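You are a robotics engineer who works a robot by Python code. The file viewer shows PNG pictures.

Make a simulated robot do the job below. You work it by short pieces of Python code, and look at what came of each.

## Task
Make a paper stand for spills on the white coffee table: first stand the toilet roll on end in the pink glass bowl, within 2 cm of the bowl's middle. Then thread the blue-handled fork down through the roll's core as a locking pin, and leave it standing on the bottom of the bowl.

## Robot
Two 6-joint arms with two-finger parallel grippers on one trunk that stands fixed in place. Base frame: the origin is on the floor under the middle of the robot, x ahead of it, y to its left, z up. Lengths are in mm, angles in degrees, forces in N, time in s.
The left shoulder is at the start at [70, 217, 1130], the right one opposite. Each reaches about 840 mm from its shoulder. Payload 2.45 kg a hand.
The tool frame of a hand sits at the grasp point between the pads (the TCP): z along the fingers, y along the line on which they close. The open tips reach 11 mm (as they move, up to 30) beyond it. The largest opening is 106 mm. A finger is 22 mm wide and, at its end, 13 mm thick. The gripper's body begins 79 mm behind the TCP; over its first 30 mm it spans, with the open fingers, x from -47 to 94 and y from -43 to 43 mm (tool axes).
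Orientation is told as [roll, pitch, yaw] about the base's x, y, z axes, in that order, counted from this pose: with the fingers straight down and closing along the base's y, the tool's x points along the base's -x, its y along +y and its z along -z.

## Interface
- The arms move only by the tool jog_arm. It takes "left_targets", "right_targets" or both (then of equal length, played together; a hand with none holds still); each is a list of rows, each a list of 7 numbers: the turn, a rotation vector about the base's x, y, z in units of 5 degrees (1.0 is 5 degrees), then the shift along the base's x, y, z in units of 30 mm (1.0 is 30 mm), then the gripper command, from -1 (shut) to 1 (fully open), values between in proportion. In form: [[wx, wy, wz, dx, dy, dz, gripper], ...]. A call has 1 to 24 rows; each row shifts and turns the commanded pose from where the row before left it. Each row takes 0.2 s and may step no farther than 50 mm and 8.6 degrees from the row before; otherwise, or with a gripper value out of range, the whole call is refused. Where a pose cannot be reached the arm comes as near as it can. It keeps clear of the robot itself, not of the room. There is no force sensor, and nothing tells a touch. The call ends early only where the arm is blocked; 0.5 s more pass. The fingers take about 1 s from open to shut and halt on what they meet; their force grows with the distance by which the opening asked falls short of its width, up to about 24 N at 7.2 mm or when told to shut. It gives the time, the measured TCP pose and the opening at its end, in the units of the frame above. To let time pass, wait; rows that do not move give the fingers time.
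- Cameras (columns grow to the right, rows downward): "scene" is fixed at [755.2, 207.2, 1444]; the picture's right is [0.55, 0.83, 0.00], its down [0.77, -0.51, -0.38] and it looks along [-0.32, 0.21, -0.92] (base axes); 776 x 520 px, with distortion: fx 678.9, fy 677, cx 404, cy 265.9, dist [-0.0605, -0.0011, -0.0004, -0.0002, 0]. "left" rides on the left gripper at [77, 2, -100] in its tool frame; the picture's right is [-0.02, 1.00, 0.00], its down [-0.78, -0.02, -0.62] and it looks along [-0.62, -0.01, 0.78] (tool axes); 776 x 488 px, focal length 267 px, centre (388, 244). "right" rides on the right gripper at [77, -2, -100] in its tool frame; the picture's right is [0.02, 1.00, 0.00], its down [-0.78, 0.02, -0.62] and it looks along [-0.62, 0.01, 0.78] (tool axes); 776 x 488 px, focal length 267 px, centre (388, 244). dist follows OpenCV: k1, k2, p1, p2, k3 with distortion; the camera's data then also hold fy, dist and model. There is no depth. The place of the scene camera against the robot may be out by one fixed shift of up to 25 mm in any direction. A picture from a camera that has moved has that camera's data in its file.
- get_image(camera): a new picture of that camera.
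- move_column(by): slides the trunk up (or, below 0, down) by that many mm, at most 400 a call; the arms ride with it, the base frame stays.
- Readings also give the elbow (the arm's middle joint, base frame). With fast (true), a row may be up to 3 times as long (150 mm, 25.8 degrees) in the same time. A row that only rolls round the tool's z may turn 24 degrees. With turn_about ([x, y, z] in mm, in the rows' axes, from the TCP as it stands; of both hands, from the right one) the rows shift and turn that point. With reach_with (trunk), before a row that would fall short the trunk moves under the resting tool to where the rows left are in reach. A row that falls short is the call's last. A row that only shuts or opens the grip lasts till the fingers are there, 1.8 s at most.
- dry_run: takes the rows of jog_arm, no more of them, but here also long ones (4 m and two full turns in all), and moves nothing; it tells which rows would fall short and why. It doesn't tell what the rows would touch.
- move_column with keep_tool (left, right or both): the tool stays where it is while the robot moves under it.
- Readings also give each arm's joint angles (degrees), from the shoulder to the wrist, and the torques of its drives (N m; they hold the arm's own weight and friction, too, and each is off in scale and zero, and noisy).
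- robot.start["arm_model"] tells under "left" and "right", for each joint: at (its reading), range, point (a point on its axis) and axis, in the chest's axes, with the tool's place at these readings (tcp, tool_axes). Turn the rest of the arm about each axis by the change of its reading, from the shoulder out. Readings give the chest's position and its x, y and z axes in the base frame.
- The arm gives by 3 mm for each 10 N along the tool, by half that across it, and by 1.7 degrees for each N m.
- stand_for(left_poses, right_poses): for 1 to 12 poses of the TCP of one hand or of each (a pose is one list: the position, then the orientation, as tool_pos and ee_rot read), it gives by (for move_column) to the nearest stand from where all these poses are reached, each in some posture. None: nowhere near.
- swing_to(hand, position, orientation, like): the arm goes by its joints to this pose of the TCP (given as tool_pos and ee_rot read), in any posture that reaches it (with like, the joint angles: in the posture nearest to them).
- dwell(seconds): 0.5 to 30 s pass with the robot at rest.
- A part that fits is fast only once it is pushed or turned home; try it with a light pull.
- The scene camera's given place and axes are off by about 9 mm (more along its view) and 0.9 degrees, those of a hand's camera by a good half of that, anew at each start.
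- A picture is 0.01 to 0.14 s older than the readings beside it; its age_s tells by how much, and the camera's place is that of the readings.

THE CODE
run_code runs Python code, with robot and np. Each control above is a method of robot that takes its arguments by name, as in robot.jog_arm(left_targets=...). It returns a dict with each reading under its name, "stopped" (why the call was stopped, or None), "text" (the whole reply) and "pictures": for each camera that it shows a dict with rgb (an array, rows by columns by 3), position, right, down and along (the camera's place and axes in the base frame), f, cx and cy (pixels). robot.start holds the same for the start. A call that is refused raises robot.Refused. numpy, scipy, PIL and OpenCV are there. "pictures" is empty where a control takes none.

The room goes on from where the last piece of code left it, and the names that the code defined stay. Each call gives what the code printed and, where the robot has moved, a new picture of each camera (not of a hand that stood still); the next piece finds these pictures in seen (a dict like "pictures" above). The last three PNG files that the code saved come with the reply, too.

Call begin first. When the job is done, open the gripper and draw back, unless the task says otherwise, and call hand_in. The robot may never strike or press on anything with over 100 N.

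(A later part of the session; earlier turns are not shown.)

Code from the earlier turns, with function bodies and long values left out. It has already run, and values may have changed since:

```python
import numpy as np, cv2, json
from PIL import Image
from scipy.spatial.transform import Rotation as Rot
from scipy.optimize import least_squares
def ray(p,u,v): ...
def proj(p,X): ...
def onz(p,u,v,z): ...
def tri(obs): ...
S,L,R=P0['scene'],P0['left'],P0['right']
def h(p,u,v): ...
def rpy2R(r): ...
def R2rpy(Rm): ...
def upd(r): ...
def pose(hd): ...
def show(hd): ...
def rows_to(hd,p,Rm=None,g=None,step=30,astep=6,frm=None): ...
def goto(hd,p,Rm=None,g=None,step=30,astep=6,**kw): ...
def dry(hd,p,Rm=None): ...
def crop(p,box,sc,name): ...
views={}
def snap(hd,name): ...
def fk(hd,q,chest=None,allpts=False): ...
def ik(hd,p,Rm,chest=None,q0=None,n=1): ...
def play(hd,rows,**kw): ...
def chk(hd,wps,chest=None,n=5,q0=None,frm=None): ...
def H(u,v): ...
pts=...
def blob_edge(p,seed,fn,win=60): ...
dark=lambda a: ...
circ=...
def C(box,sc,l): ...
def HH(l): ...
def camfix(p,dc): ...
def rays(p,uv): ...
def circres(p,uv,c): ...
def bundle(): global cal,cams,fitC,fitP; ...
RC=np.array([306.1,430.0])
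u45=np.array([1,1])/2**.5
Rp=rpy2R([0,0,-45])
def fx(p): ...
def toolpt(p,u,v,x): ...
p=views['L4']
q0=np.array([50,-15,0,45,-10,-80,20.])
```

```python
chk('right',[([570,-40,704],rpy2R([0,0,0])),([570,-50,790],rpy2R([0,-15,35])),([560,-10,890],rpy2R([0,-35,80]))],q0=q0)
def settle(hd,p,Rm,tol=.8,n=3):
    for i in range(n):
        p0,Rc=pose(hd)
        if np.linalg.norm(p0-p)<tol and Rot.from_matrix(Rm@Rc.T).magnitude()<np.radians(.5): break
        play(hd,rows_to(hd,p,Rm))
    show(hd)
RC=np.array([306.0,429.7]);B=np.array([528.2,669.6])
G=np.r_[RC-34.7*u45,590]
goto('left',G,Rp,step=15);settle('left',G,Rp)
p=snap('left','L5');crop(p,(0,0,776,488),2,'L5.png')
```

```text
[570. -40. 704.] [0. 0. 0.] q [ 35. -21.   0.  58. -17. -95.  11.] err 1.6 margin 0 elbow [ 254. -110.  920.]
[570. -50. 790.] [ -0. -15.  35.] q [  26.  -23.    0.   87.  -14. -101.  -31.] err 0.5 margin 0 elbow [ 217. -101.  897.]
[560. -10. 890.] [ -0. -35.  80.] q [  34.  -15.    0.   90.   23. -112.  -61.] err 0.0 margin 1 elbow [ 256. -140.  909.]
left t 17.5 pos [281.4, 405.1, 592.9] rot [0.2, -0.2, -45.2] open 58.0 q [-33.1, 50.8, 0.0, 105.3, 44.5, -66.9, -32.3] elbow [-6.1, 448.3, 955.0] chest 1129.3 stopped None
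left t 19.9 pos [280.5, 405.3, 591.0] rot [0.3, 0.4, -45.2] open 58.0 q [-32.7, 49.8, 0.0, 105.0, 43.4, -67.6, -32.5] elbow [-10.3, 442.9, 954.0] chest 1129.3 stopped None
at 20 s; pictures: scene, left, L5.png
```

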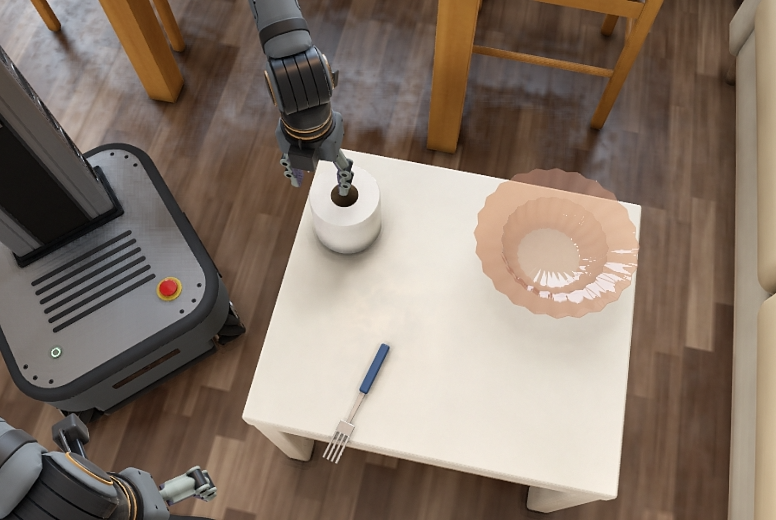

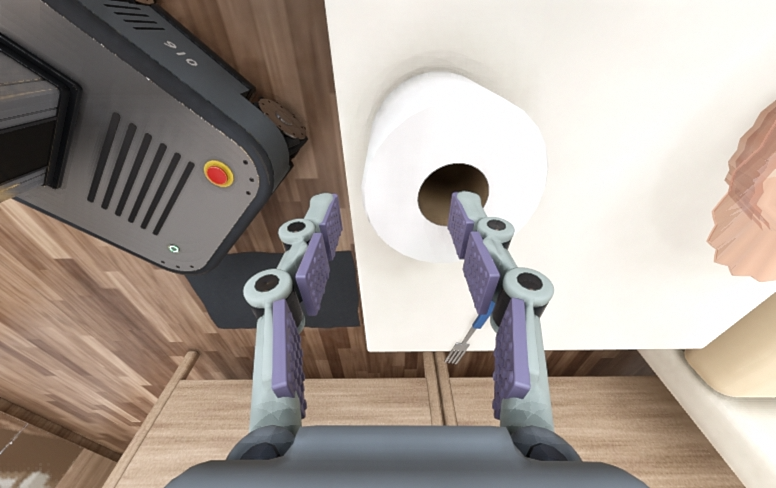

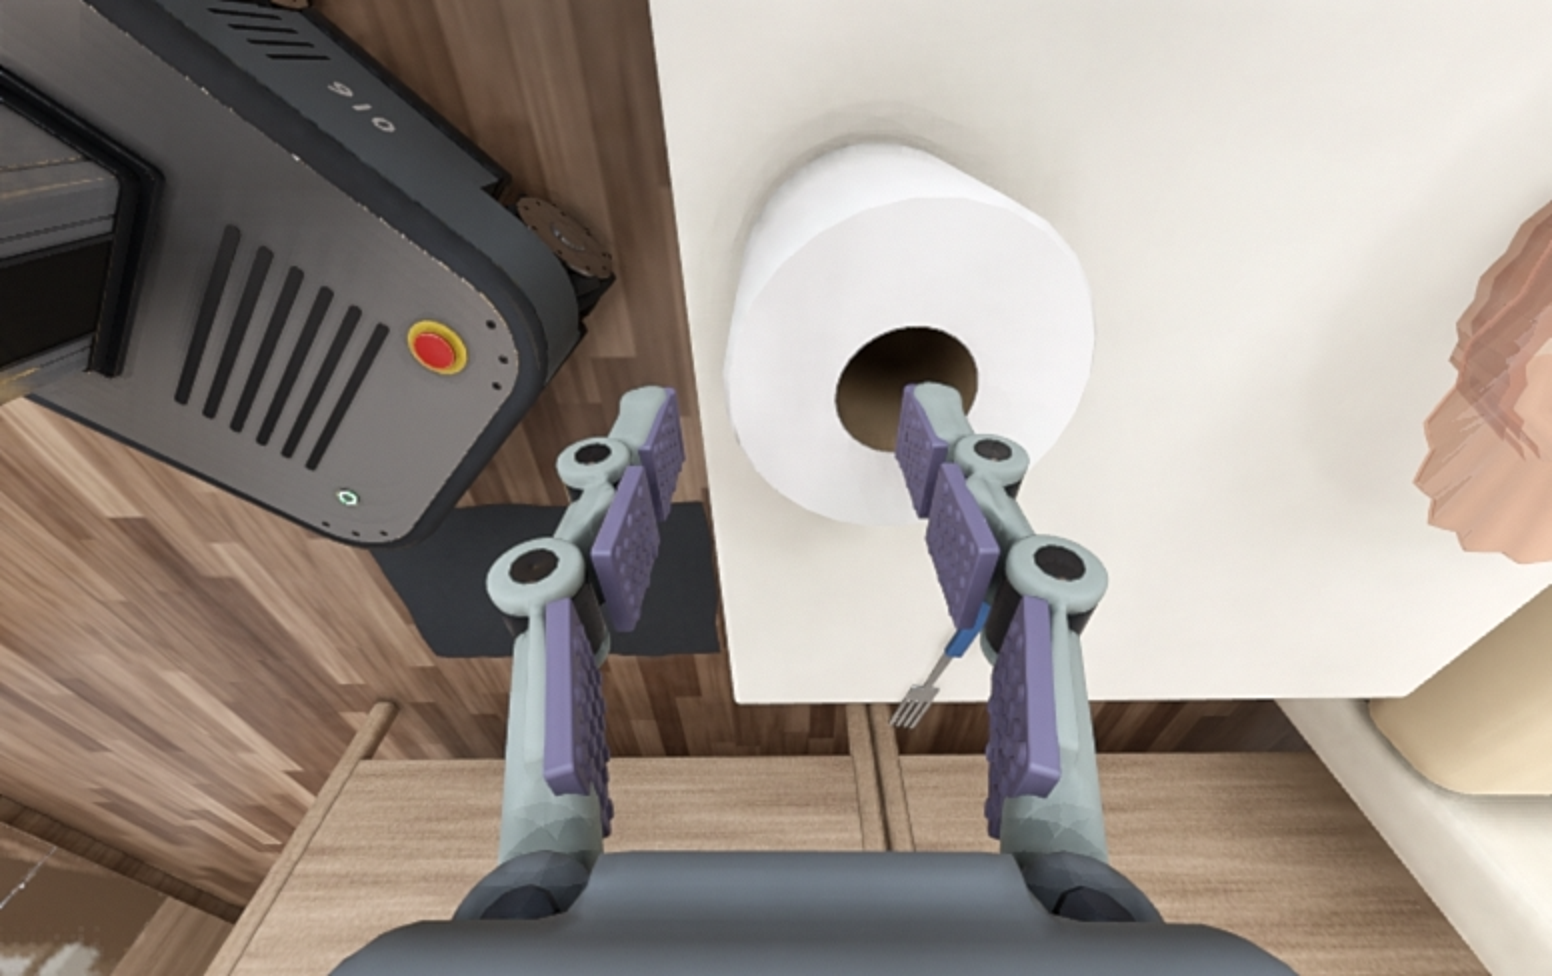

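```python
goto('right',[575,-45,704],rpy2R([0,0,0]))
goto('right',[580,-55,790],rpy2R([0,-18,35]))
goto('right',[580,-20,870],rpy2R([0,-40,75]))
def ring(c,r,n=48,Rm=np.eye(3)):
    a=np.linspace(0,2*np.pi,n);return np.array(c)+np.c_[r*np.cos(a),r*np.sin(a),0*a]@Rm.T
def overlay(p,curves,name,box=None,sc=2):
    q=fx(p);im=p['rgb'];box=box or (0,0,im.shape[1],im.shape[0])
    a=np.array(Image.fromarray(im).crop(box).resize(((box[2]-box[0])*sc,(box[3]-box[1])*sc),Image.BICUBIC))
    for cv in curves:
        for u,v in (proj(q,cv)-box[:2]+.5)*sc-.5:
            if abs(u)<1e4 and abs(v)<1e4: cv2.circle(a,(int(round(u)),int(round(v))),1,(0,255,0),-1)
    Image.fromarray(a).save(name)
p=snap('left','L5')
overlay(p,[ring([*RC,549.5],20.4),ring([*RC,549.5],52.2)],'a.png',(280,50,600,300),4)
G=np.r_[RC-34.7*u45+1.0*u45,565]
goto('left',G,Rp,step=8)
G[2]=545.5
goto('left',G,Rp,step=6);settle('left',G,Rp,tol=1.2,n=1)
p=snap('left','L6')
overlay(p,[ring([*RC,549.5],20.4),ring([*RC,549.5],52.2)],'b.png',(280,80,640,380),4)
```

```text
STOPPED None ['right hand out of reach, approached as far as the arm can: row 1 (row 1: joint 2, 3 at its end (1 is at the shoulder); short by 25.0 mm and 0.0 degrees)']
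right t 20.5 pos [605.1, 28.2, 704.1] rot [-0.2, 0.1, 0.1] open 105.9 q [67.4, -23.1, 0.0, 2.3, -9.1, -71.5, 24.3] elbow [336.0, -100.6, 1051.9] chest 1129.3 stopped None
Traceback (most recent call last):
  File "code16", line 2, in <module>
    goto('right',[575,-45,704],rpy2R([0,0,0]))
    ~~~~^^^^^^^^^^^^^^^^^^^^^^^^^^^^^^^^^^^^^^
  File "code3", line 29, in goto
    r=play(hd,rows_to(hd,p,Rm,g,step,astep),**kw);show(hd);return r
  File "code6", line 8, in play
    print('STOPPED',r['stopped'],bad);show(hd);raise RuntimeError('move fell short')
                                               ^^^^^^^^^^^^^^^^^^^^^^^^^^^^^^^^^^^^^
RuntimeError: move fell short
at 21 s; pictures: scene
```

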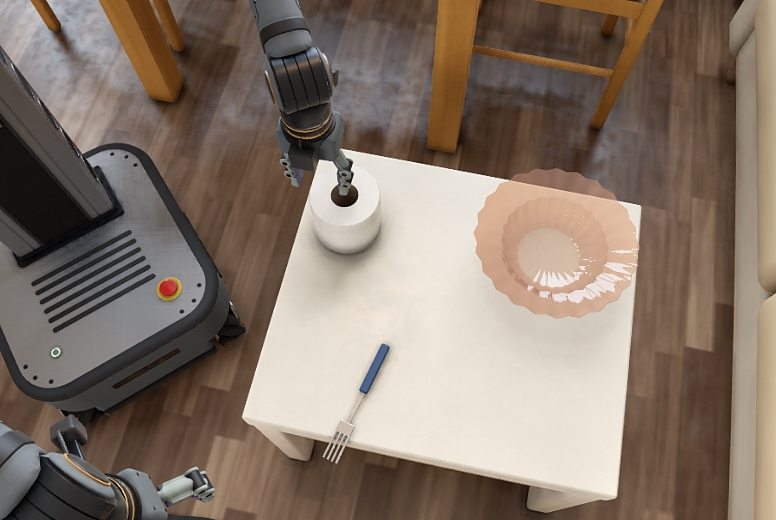

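```python
q,e=ik('right',np.array([580,-20,870.]),rpy2R([0,-40,75]),None,[30,-15,0,85,20,-100,-55]);print(q,e)
try:
    r=upd(robot.swing_to(hand='right',position=[580,-20,870],orientation=[0,-40,75],like=q.tolist()));print(r['text'][:200]);show('right');show('left')
except robot.Refused as ex: print('refused',ex)
```

```text
[  32.4  -10.5    0.    87.8   29.4 -103.8  -59. ] 3.7783979773077314e-13
time: 23.8
left_tool_pos: [280.0, 404.7, 592.1]
left_ee_rot: [0.3, 0.3, -45.1]
left_opening: 58.0
left_joint angles: [-32.9, 50.3, 0.0, 105.3, 43.8, -67.5, -32.3]
left_joint torques: [2.73, 6.79, 0.04
right t 23.8 pos [581.2, -19.0, 869.4] rot [-0.2, -39.9, 75.0] open 105.9 q [32.1, -10.6, 0.0, 88.9, 29.3, -104.2, -58.8] elbow [250.3, -162.8, 896.4] chest 1129.2 stopped None
left t 23.8 pos [280.0, 404.7, 592.1] rot [0.3, 0.3, -45.1] open 58.0 q [-32.9, 50.3, 0.0, 105.3, 43.8, -67.5, -32.3] elbow [-7.5, 448.2, 951.6] chest 1129.2 stopped None
at 24 s; pictures: scene, right
```

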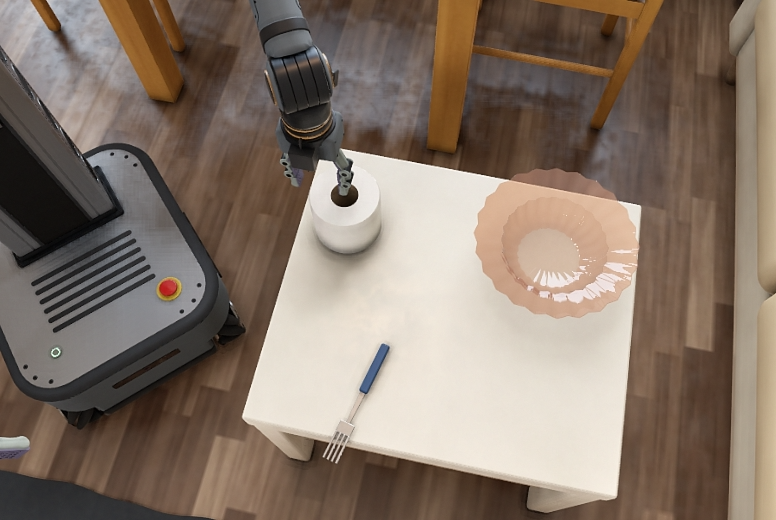

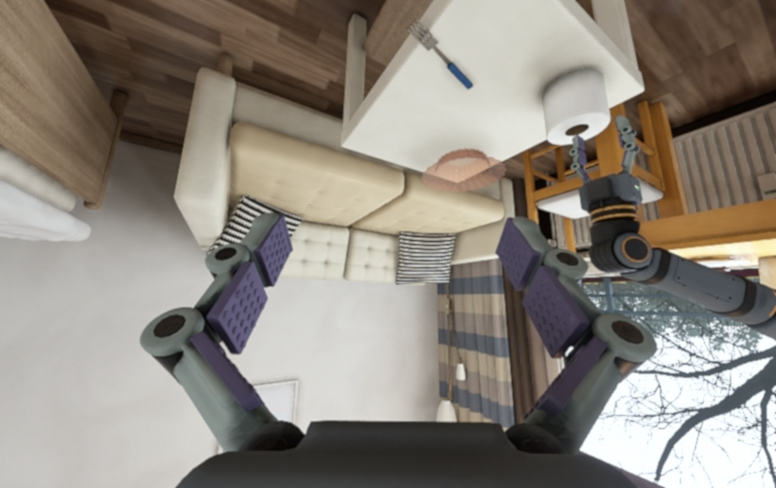

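```python
def ring(c,r,n=48,Rm=np.eye(3)):
    a=np.linspace(0,2*np.pi,n);return np.array(c)+np.c_[r*np.cos(a),r*np.sin(a),0*a]@Rm.T
def overlay(p,curves,name,box=None,sc=2):
    q=fx(p);im=p['rgb'];box=box or (0,0,im.shape[1],im.shape[0])
    a=np.array(Image.fromarray(im).crop(box).resize(((box[2]-box[0])*sc,(box[3]-box[1])*sc),Image.BICUBIC))
    for cv in curves:
        for u,v in (proj(q,cv)-box[:2]+.5)*sc-.5:
            if abs(u)<1e4 and abs(v)<1e4: cv2.circle(a,(int(round(u)),int(round(v))),1,(0,255,0),-1)
    Image.fromarray(a).save(name)
p=snap('left','L5')
overlay(p,[ring([*RC,549.5],20.4),ring([*RC,549.5],52.2)],'a.png',(280,50,600,300),4)
G=np.r_[RC-34.7*u45+1.0*u45,565]
goto('left',G,Rp,step=8)
G[2]=545.5
goto('left',G,Rp,step=6);settle('left',G,Rp,tol=1.2,n=1)
p=snap('left','L6')
overlay(p,[ring([*RC,549.5],20.4),ring([*RC,549.5],52.2)],'b.png',(280,80,640,380),4)
```

```text
left t 25.0 pos [282.3, 406.5, 564.4] rot [-0.1, -0.3, -45.1] open 58.0 q [-29.3, 43.7, 0.0, 99.2, 40.8, -67.3, -38.3] elbow [-8.8, 422.2, 927.3] chest 1129.2 stopped None
left t 26.4 pos [282.3, 408.7, 545.5] rot [-0.2, 0.4, -45.2] open 58.0 q [-26.8, 39.6, 0.0, 95.2, 38.0, -67.5, -41.5] elbow [-6.5, 406.6, 911.4] chest 1129.2 stopped None
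left t 27.2 pos [281.8, 405.3, 546.6] rot [0.4, -0.1, -44.6] open 58.0 q [-27.5, 39.5, 0.0, 96.0, 37.4, -66.9, -40.4] elbow [-10.7, 403.7, 911.3] chest 1129.2 stopped None
at 27 s; pictures: scene, left, a.png, b.png
```

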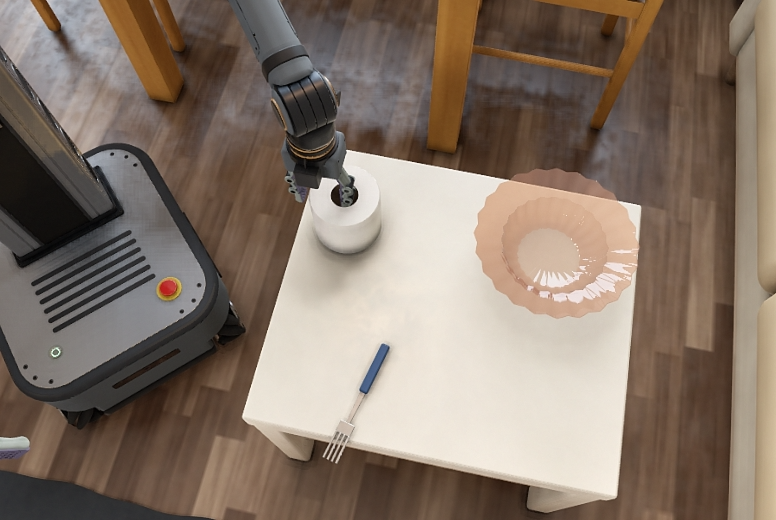

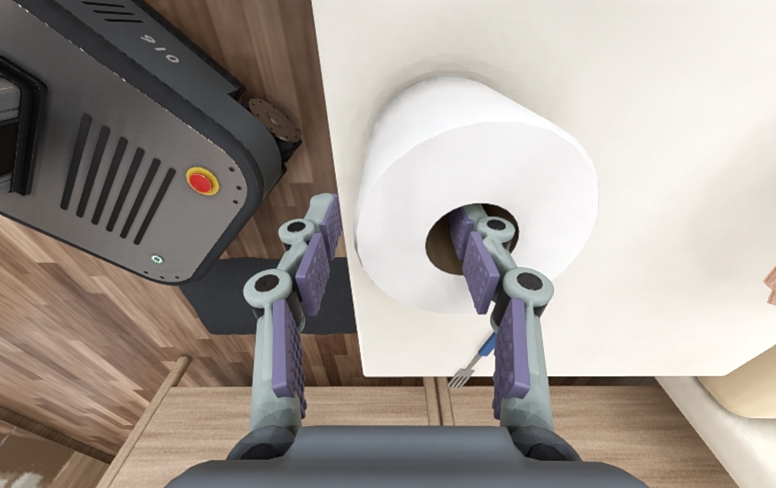

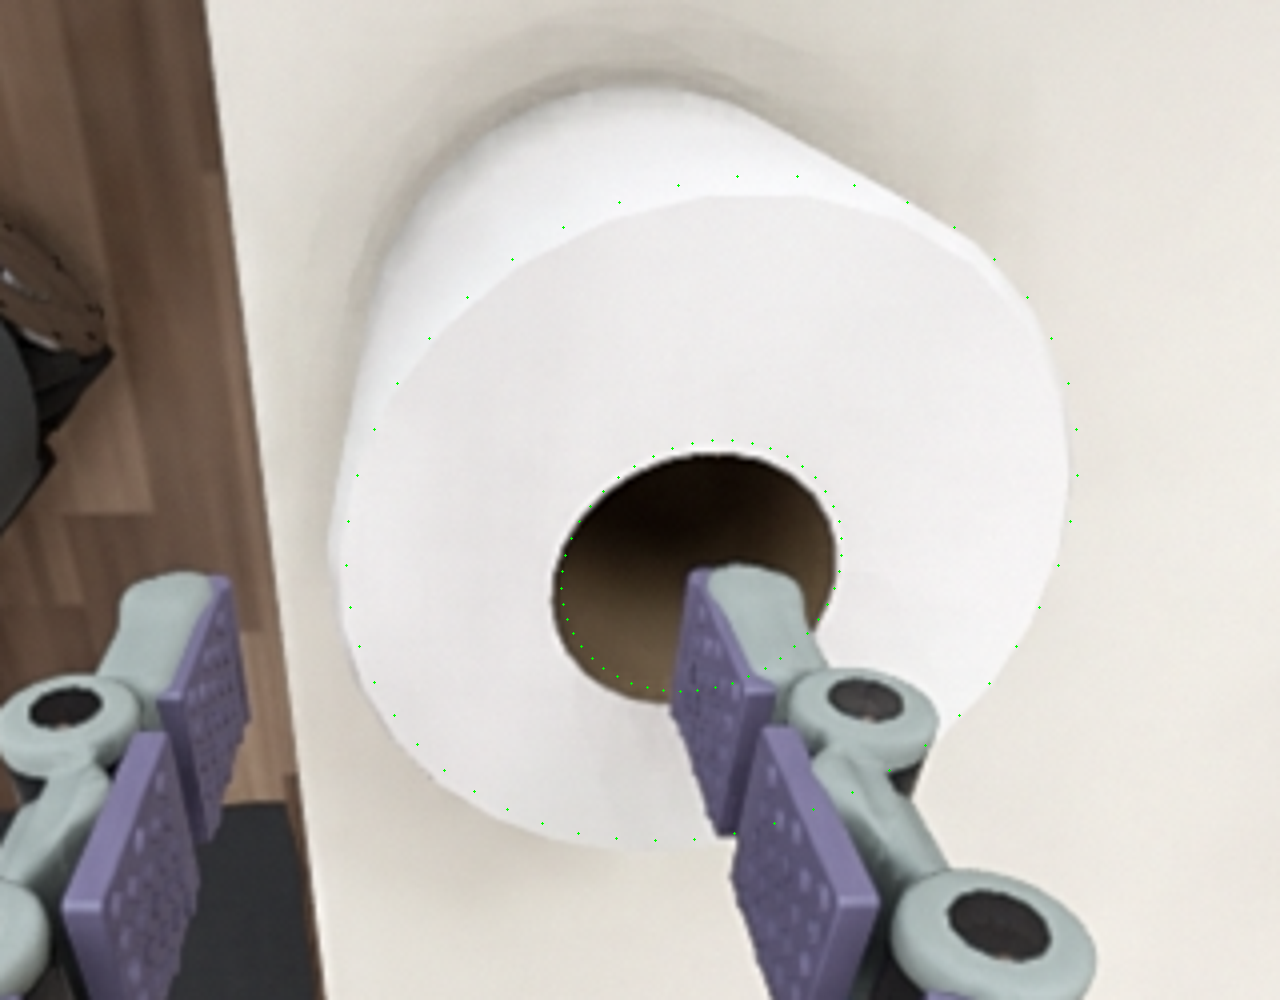

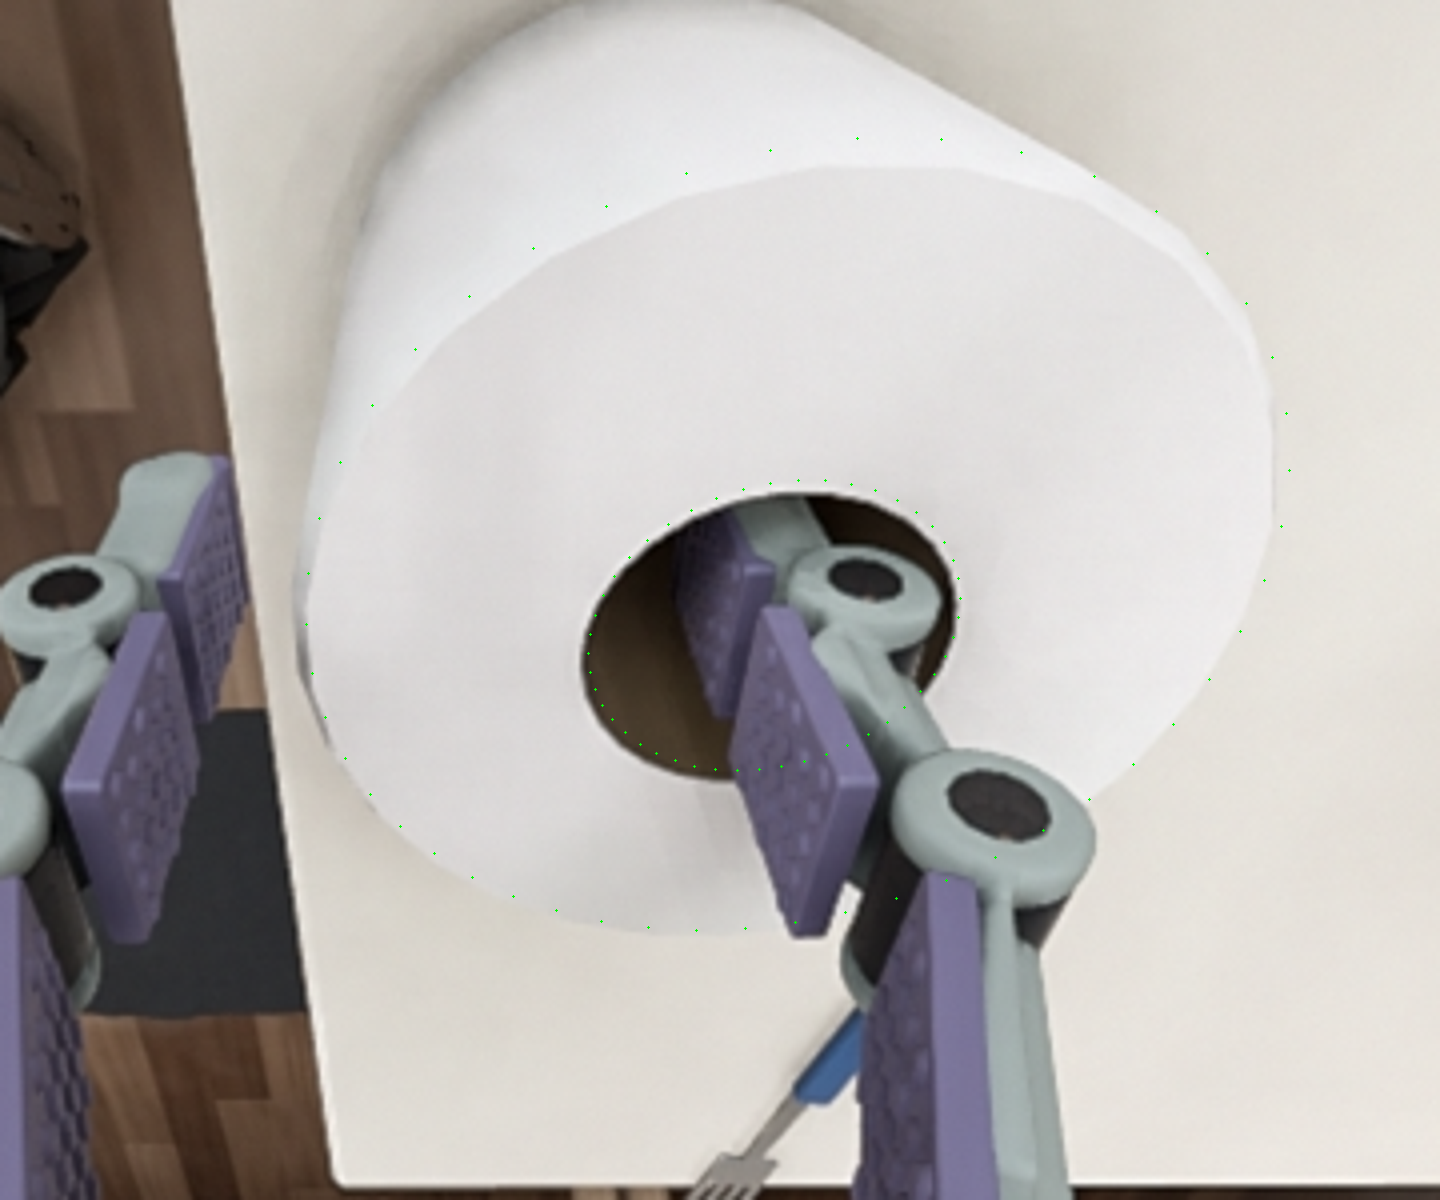

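```python
circ['hole']['L5']=C((280,50),4,[(553,595),(600,493),(720,452),(810,488),(836,552),(590,678),(660,702)])
circ['roll']['L5']=C((280,50),4,[(338,590),(520,266),(760,195),(980,268),(1069,475),(640,850),(430,775),(1000,660)])
circ['hole']['L6']=C((280,80),4,[(582,660),(640,547),(800,492),(920,527),(957,605),(630,752),(715,780)])
circ['roll']['L6']=C((280,80),4,[(308,630),(545,260),(890,166),(1180,262),(1274,470),(700,935),(430,852),(1180,712)])
pts['NR']['L5']=H(734,703);pts['FR']['L5']=H(1407,695);pts['tip']['L5']=H(904,724);pts['estop']['L5']=H(434,350)
pts['NR']['L6']=(363,376);pts['estop']['L6']=(201,181.5);pts['tip']['L6']=(455.5,387)
bundle()
p=views['L6'];t,Rm=p['tcp']
r=least_squares(lambda c:np.r_[circres(fx(p),circ['hole']['L6'],[c[0],c[1],fitC['hole'][2],20.3]),circres(fx(p),circ['roll']['L6'],[c[0],c[1],fitC['hole'][2],52.1])],RC)
print('roll in tool frame',Rm.T@(np.r_[r.x,fitC['hole'][2]]-t))
for n,uv in dict(tipR=(910,386),tipL=(676,390),kR=(992,450),kL=(592,453),k2R=(1060,563),k2L=(532,566)).items(): print(n,toolpt(p,*H(*uv),11))
```

```text
rms 0.5410833330031143 2.6421310558461237
left [-2.07 -0.65  3.01 -0.09 -0.13 -0.54]
right [-1.65  0.87 -0.22 -0.12 -0.18 -0.09]
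scene [19.17 -2.16  3.15  0.5   0.49 -0.58]
NL [153.19 471.45 450.46]
NR [488.3  136.73 450.65]
FR [875.01 523.56 450.71]
FL [538.63 858.31 450.49]
he [512.04 370.03 456.64]
hs [554.7  303.2  455.98]
tip [612.59 212.61 453.81]
estop [145.87 115.58 255.07]
hole [305.9  429.27 549.68  20.54]
bb [528.01 668.77 451.82  50.58]
rim [527.81 668.75 513.59 126.86]
step [527.8  668.79 497.72  83.05]
roll [305.9  429.13 549.79  51.87]
rollb [305.32 428.03 451.42  51.65]
roll in tool frame [-1.1 34.  -2.8]
tipR [11.  29.7 22.1]
tipL [ 11.  -28.7  21.3]
kR [11.  41.3 -6.3]
kL [ 11.  -42.1  -6.1]
k2R [ 11.   42.4 -38.3]
k2L [ 11.  -42.8 -38.4]
at 27 s; pictures: none, as the robot has not moved
```

```python
def g_of(mm): return mm/106*2-1
def setgrip(hd,gs):
    r=play(hd,[[0,0,0,0,0,0,float(g)] for g in gs]);show(hd);return r
t,Rm=pose('left');goto('left',t+Rm@np.array([-1.,-.3,0]),Rp)
setgrip('left',[g_of(x) for x in(50,44,39,35,31,27)])
setgrip('left',[g_of(20),-1])
p=snap('left','L7');crop(p,(280,60,640,380),3,'a.png')
Gp=pose('left')
goto('left',Gp[0]+[0,0,20],Rp,step=5)
p=snap('left','L8');crop(p,(280,60,640,380),3,'b.png')
```

```text
left t 27.8 pos [282.2, 403.2, 547.1] rot [-0.2, -0.2, -45.1] open 58.0 q [-27.1, 39.2, 0.0, 95.8, 37.8, -67.3, -41.3] elbow [-8.4, 405.0, 910.5] chest 1129.2 stopped None
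left t 29.7 pos [282.2, 403.1, 547.1] rot [-0.2, -0.1, -45.1] open 33.6 q [-27.0, 39.1, 0.0, 95.8, 37.6, -67.5, -41.2] elbow [-8.7, 405.4, 910.7] chest 1129.2 stopped None
left t 30.3 pos [281.8, 403.1, 547.1] rot [-0.3, -0.1, -45.2] open 31.6 q [-27.1, 39.2, 0.0, 95.8, 37.7, -67.4, -41.3] elbow [-8.0, 405.1, 911.8] chest 1129.2 stopped None
left t 31.5 pos [281.7, 403.2, 565.0] rot [-0.1, 0.1, -45.1] open 31.3 q [-29.2, 43.0, 0.0, 99.8, 39.8, -68.1, -37.9] elbow [-10.2, 419.4, 922.2] chest 1129.2 stopped None
at 31 s; pictures: scene, left, a.png, b.png
```

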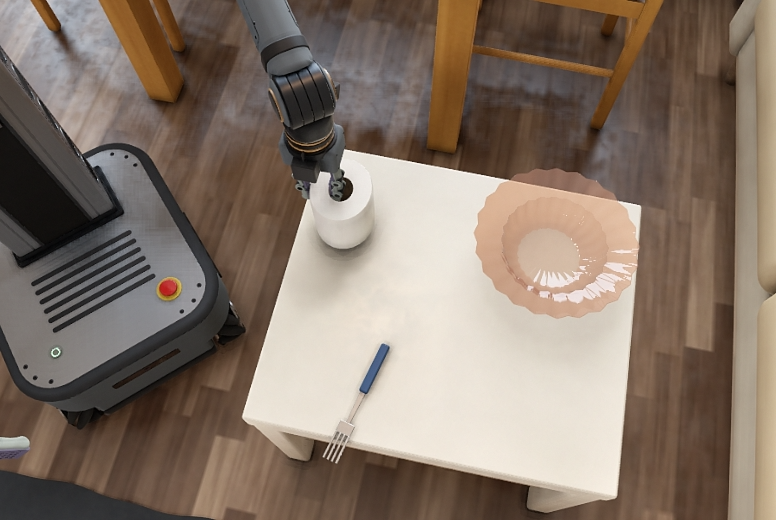

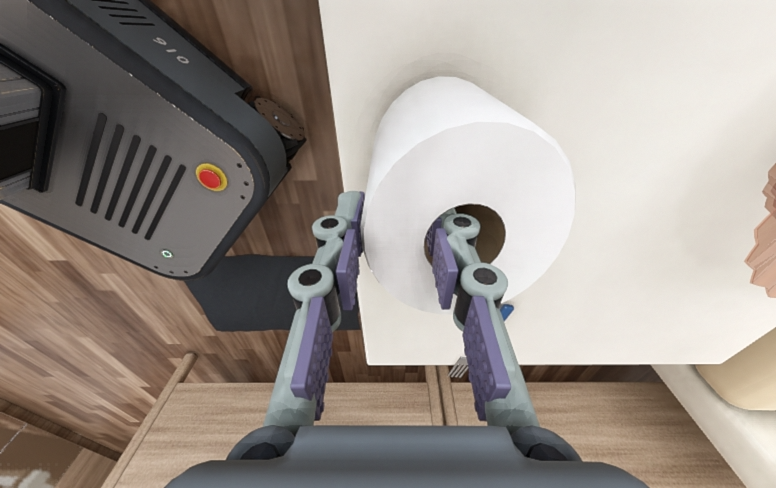

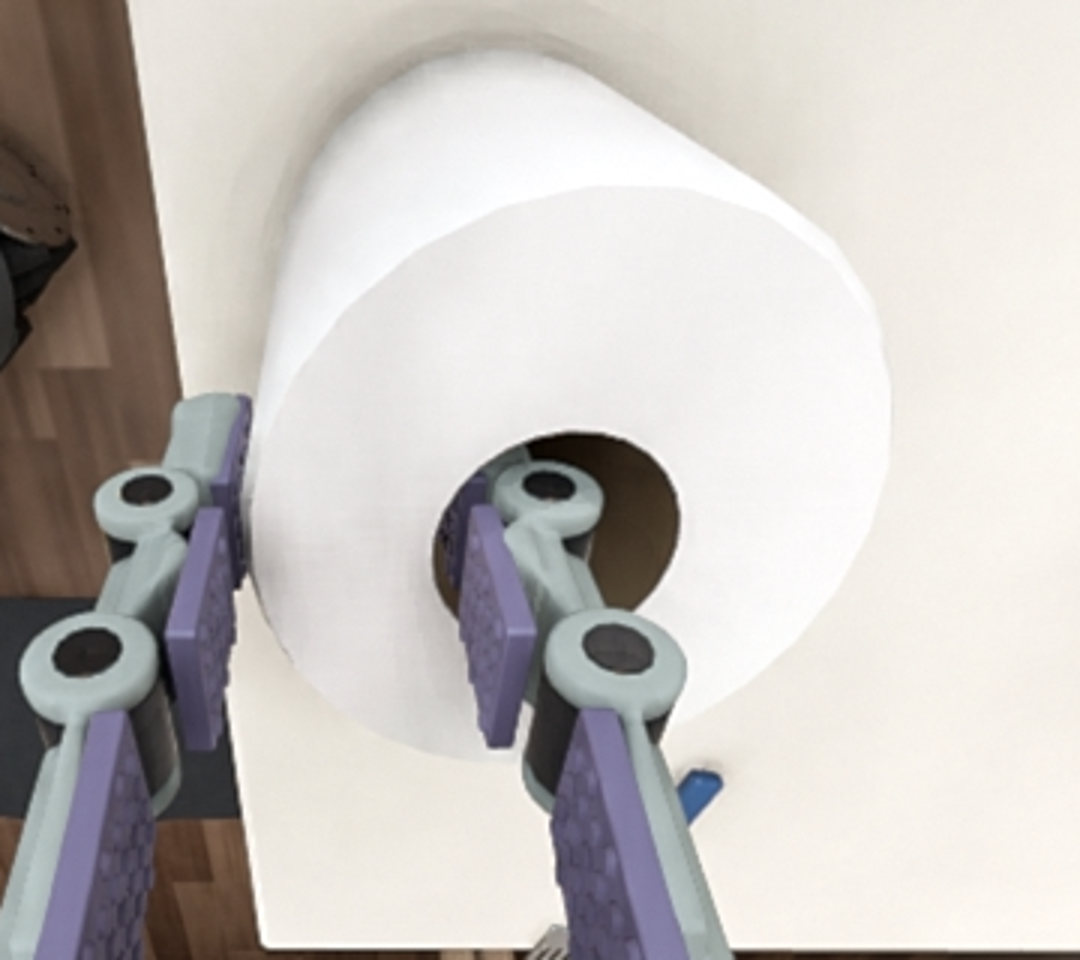

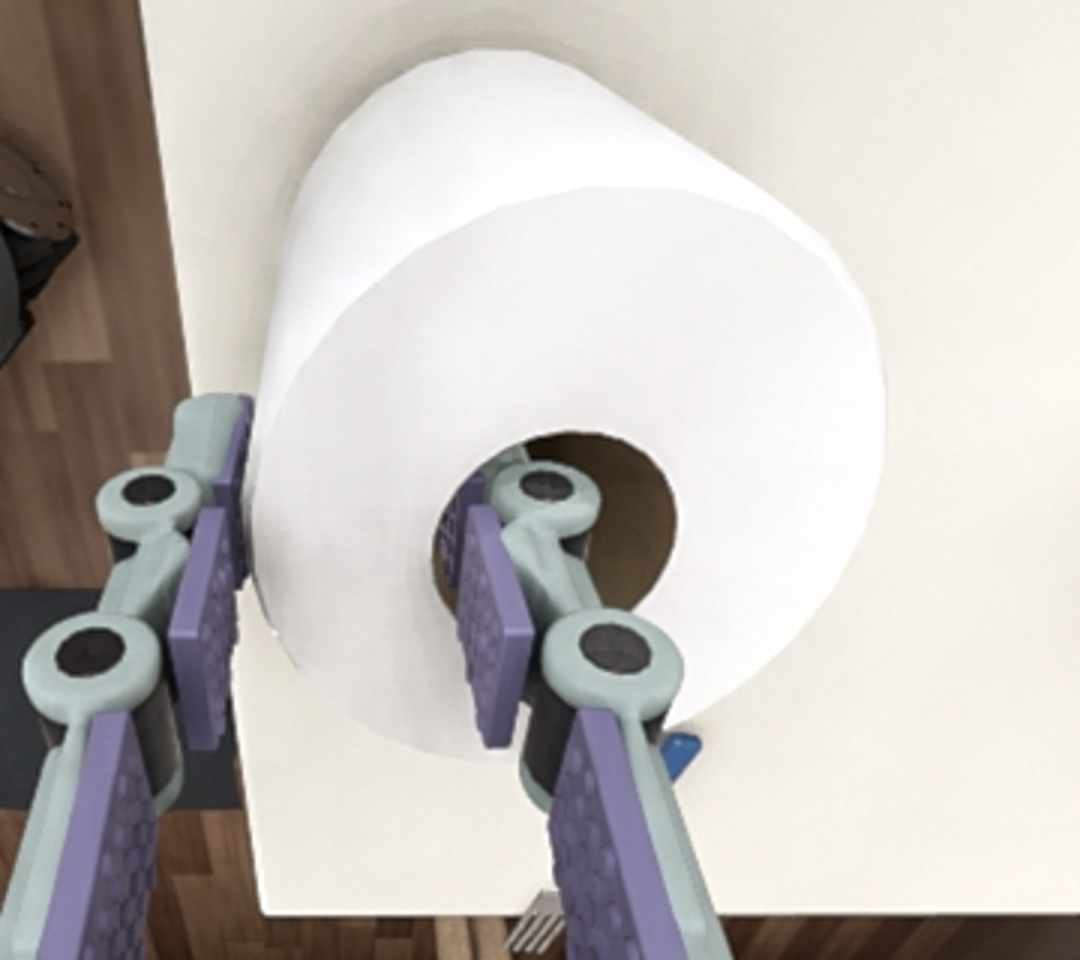

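```python
goto('left',Gp[0]+[0,0,0.0],Rp,step=5)
setgrip('left',[g_of(x) for x in(30,36,42,46,46)])
p=snap('left','L9');crop(p,(280,60,640,380),3,'a.png');crop(views['L6'],(280,60,640,380),3,'b.png')
```

```text
left t 32.6 pos [282.6, 402.2, 548.4] rot [0.1, 0.1, -44.6] open 31.3 q [-27.3, 39.3, 0.0, 96.6, 37.1, -67.6, -40.0] elbow [-11.6, 406.1, 911.5] chest 1129.2 stopped None
left t 33.9 pos [281.8, 401.8, 547.2] rot [-0.1, 0.2, -44.6] open 46.1 q [-27.1, 39.2, 0.0, 96.1, 37.4, -67.7, -40.4] elbow [-11.7, 404.5, 910.4] chest 1129.2 stopped None
at 34 s; pictures: scene, left, a.png, b.png
```

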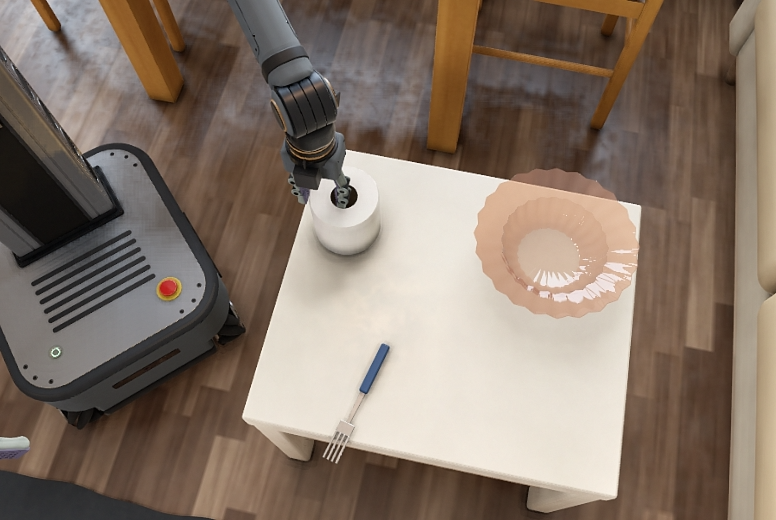

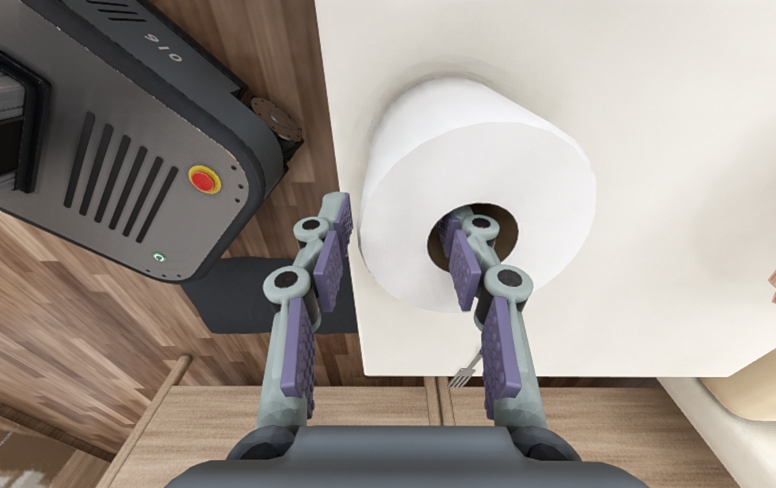

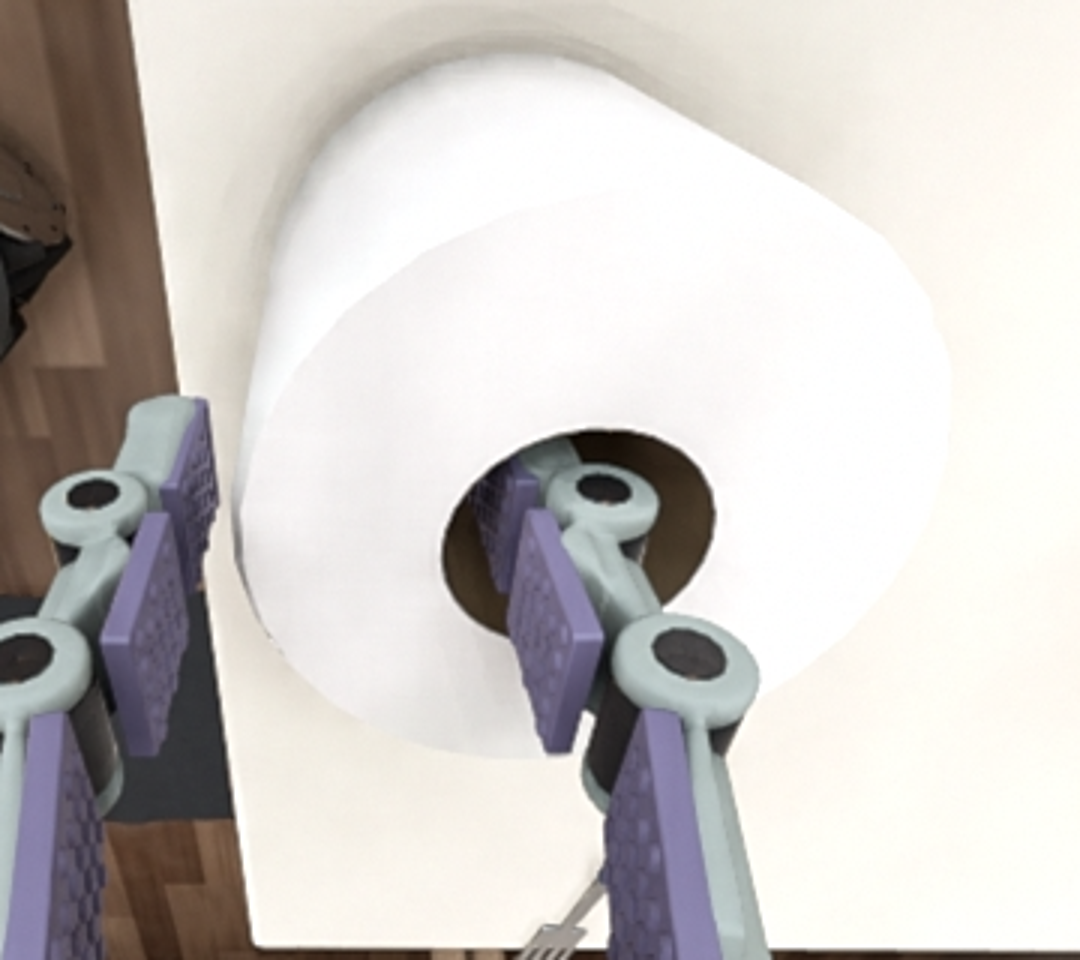

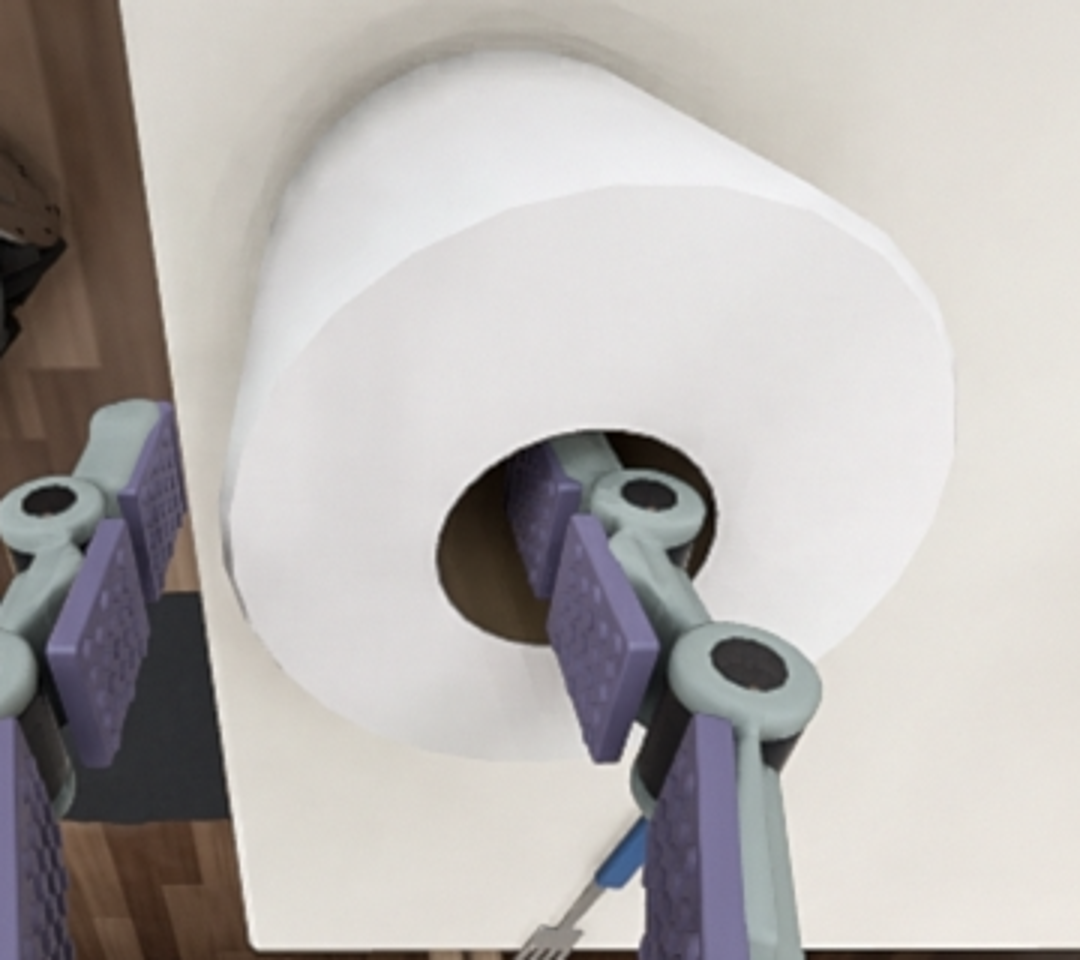

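```python
upd(robot.dwell(seconds=2))
p=snap('left','L9');crop(p,(280,60,640,380),3,'a.png')
setgrip('left',[g_of(x) for x in(42,38,34.5,30.5,30.5,30.5)])
Gp=pose('left')
goto('left',Gp[0]+[0,0,20],Rp,step=5)
upd(robot.dwell(seconds=1.5));show('left')
p=snap('left','L10');crop(p,(280,60,640,380),3,'b.png')
```

```text
left t 37.9 pos [282.3, 401.5, 547.3] rot [0.1, 0.2, -44.7] open 33.8 q [-27.0, 39.0, 0.0, 96.3, 36.9, -67.9, -40.2] elbow [-11.4, 406.1, 909.8] chest 1129.2 stopped None
left t 39.4 pos [281.6, 401.6, 567.0] rot [-0.2, -0.3, -45.1] open 39.2 q [-29.7, 43.7, 0.0, 100.3, 40.5, -67.7, -37.5] elbow [-12.0, 422.9, 927.4] chest 1129.2 stopped None
left t 41.0 pos [282.2, 401.8, 566.4] rot [0.1, -0.3, -45.3] open 32.9 q [-30.0, 43.8, 0.0, 100.6, 40.4, -67.4, -37.2] elbow [-13.3, 422.0, 928.1] chest 1129.2 stopped None
at 41 s; pictures: scene, left, a.png, b.png
```

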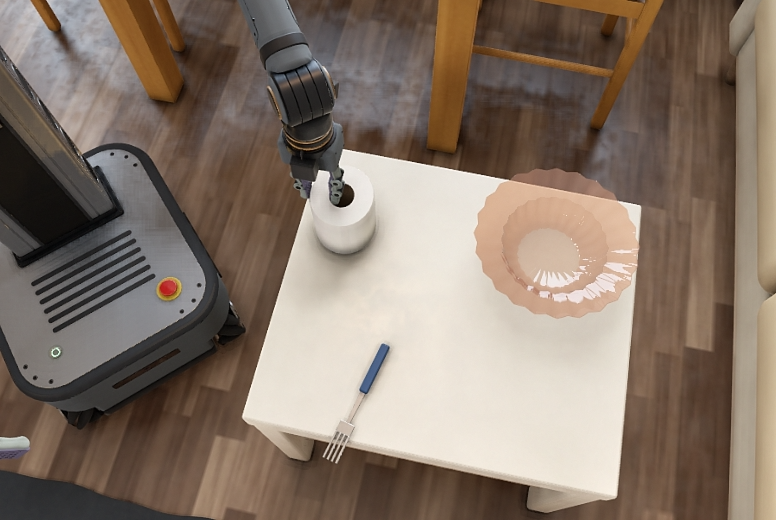

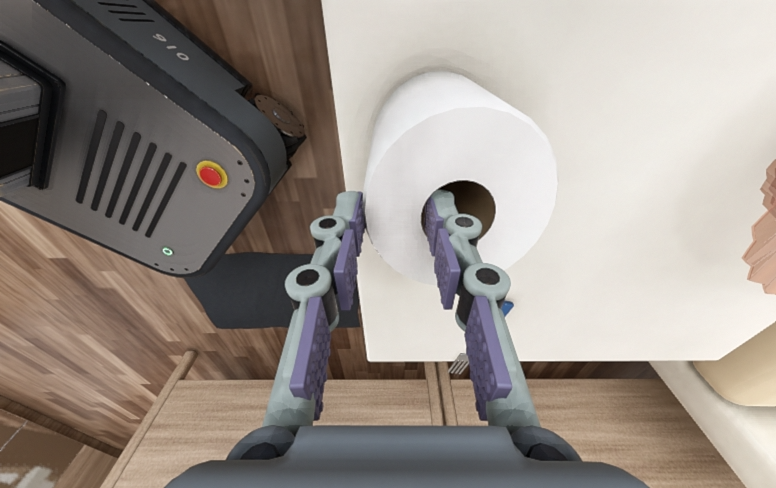

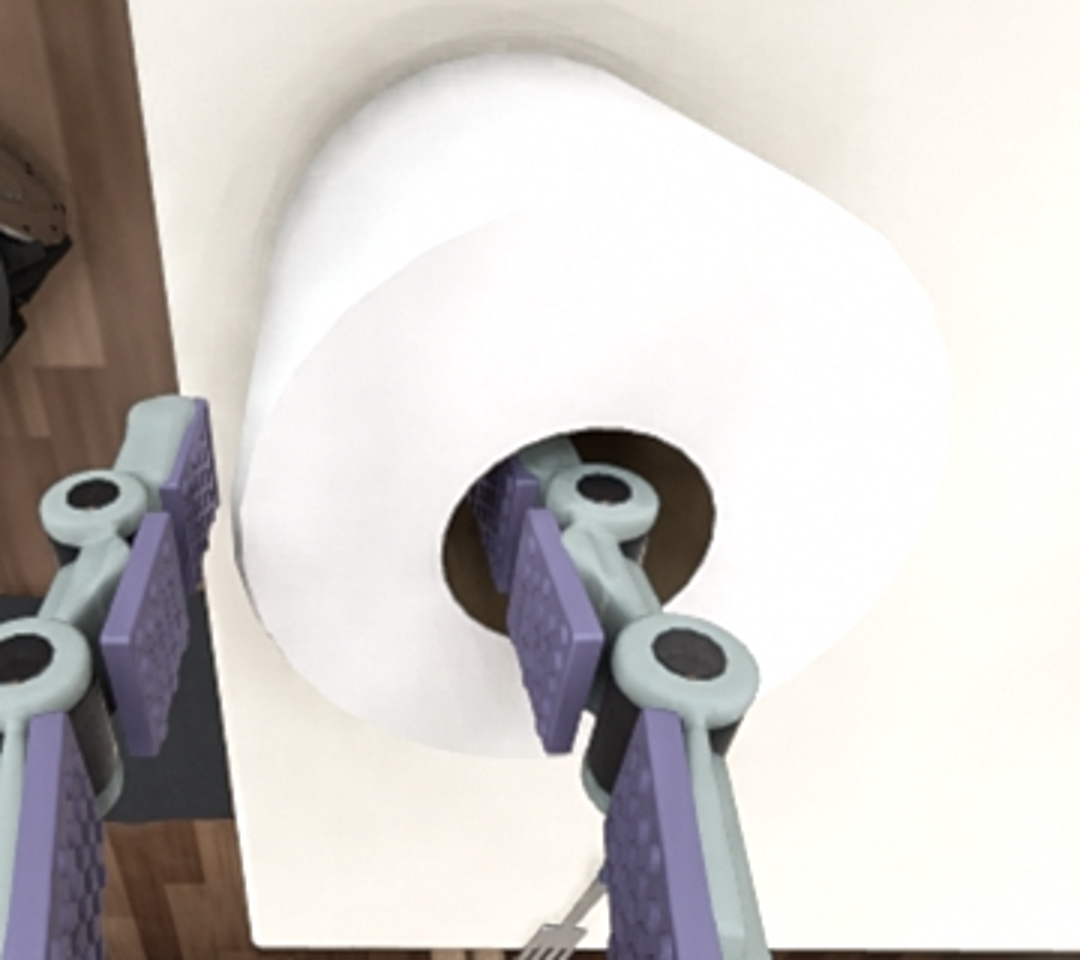

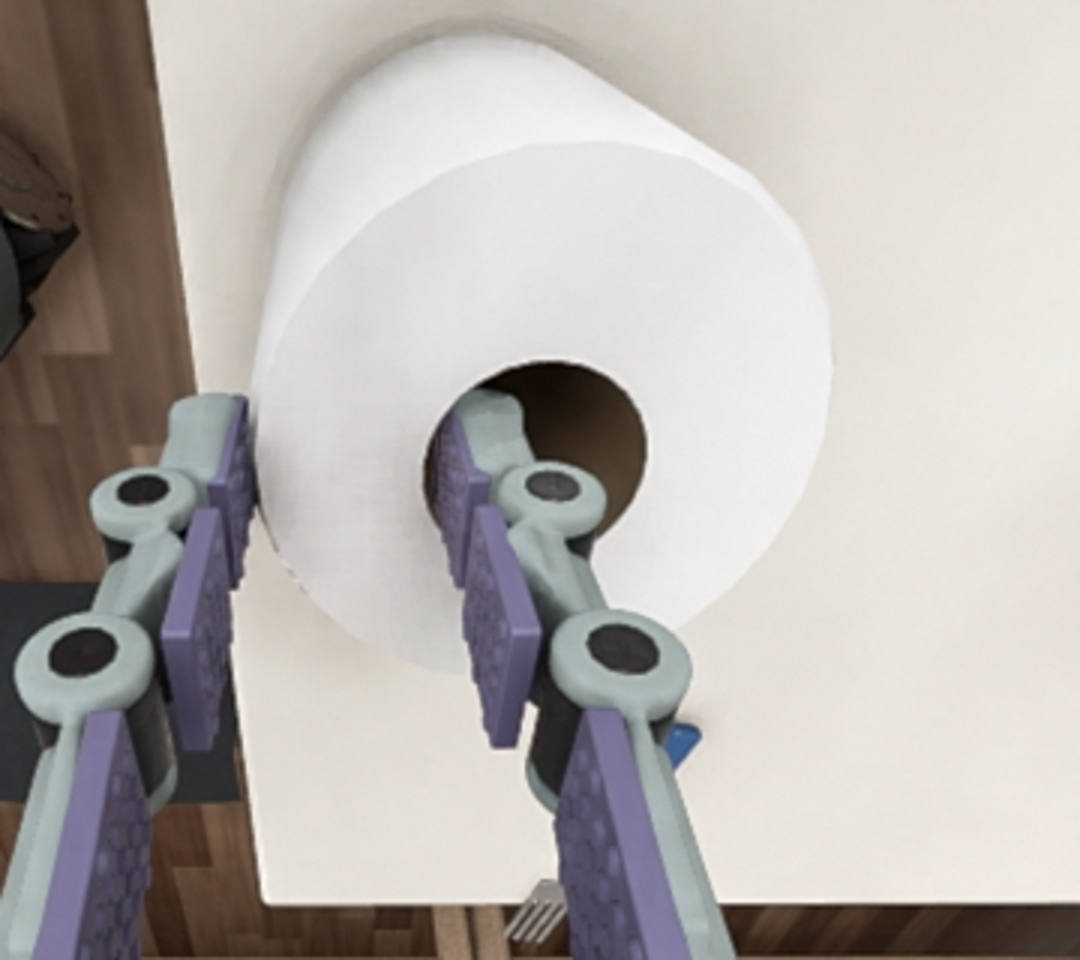

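```python
setgrip('left',[g_of(x) for x in(42,50,50)])
p=snap('left','L11');crop(p,(280,60,640,380),3,'a.png')
G=np.array([282.0,402.0,545.5])
goto('left',G,Rp,step=5)
p=snap('left','L12');crop(p,(280,60,640,380),3,'b.png')
```

```text
left t 42.2 pos [282.6, 402.0, 565.9] rot [0.2, -0.4, -45.1] open 50.5 q [-29.9, 43.5, 0.0, 100.6, 39.9, -67.5, -37.2] elbow [-14.4, 423.9, 928.5] chest 1129.2 stopped None
left t 43.6 pos [280.6, 402.5, 546.2] rot [0.0, 0.2, -45.0] open 50.5 q [-27.1, 38.9, 0.0, 96.0, 37.0, -67.7, -40.9] elbow [-9.8, 405.1, 908.5] chest 1129.2 stopped None
at 44 s; pictures: scene, left, a.png, b.png
```

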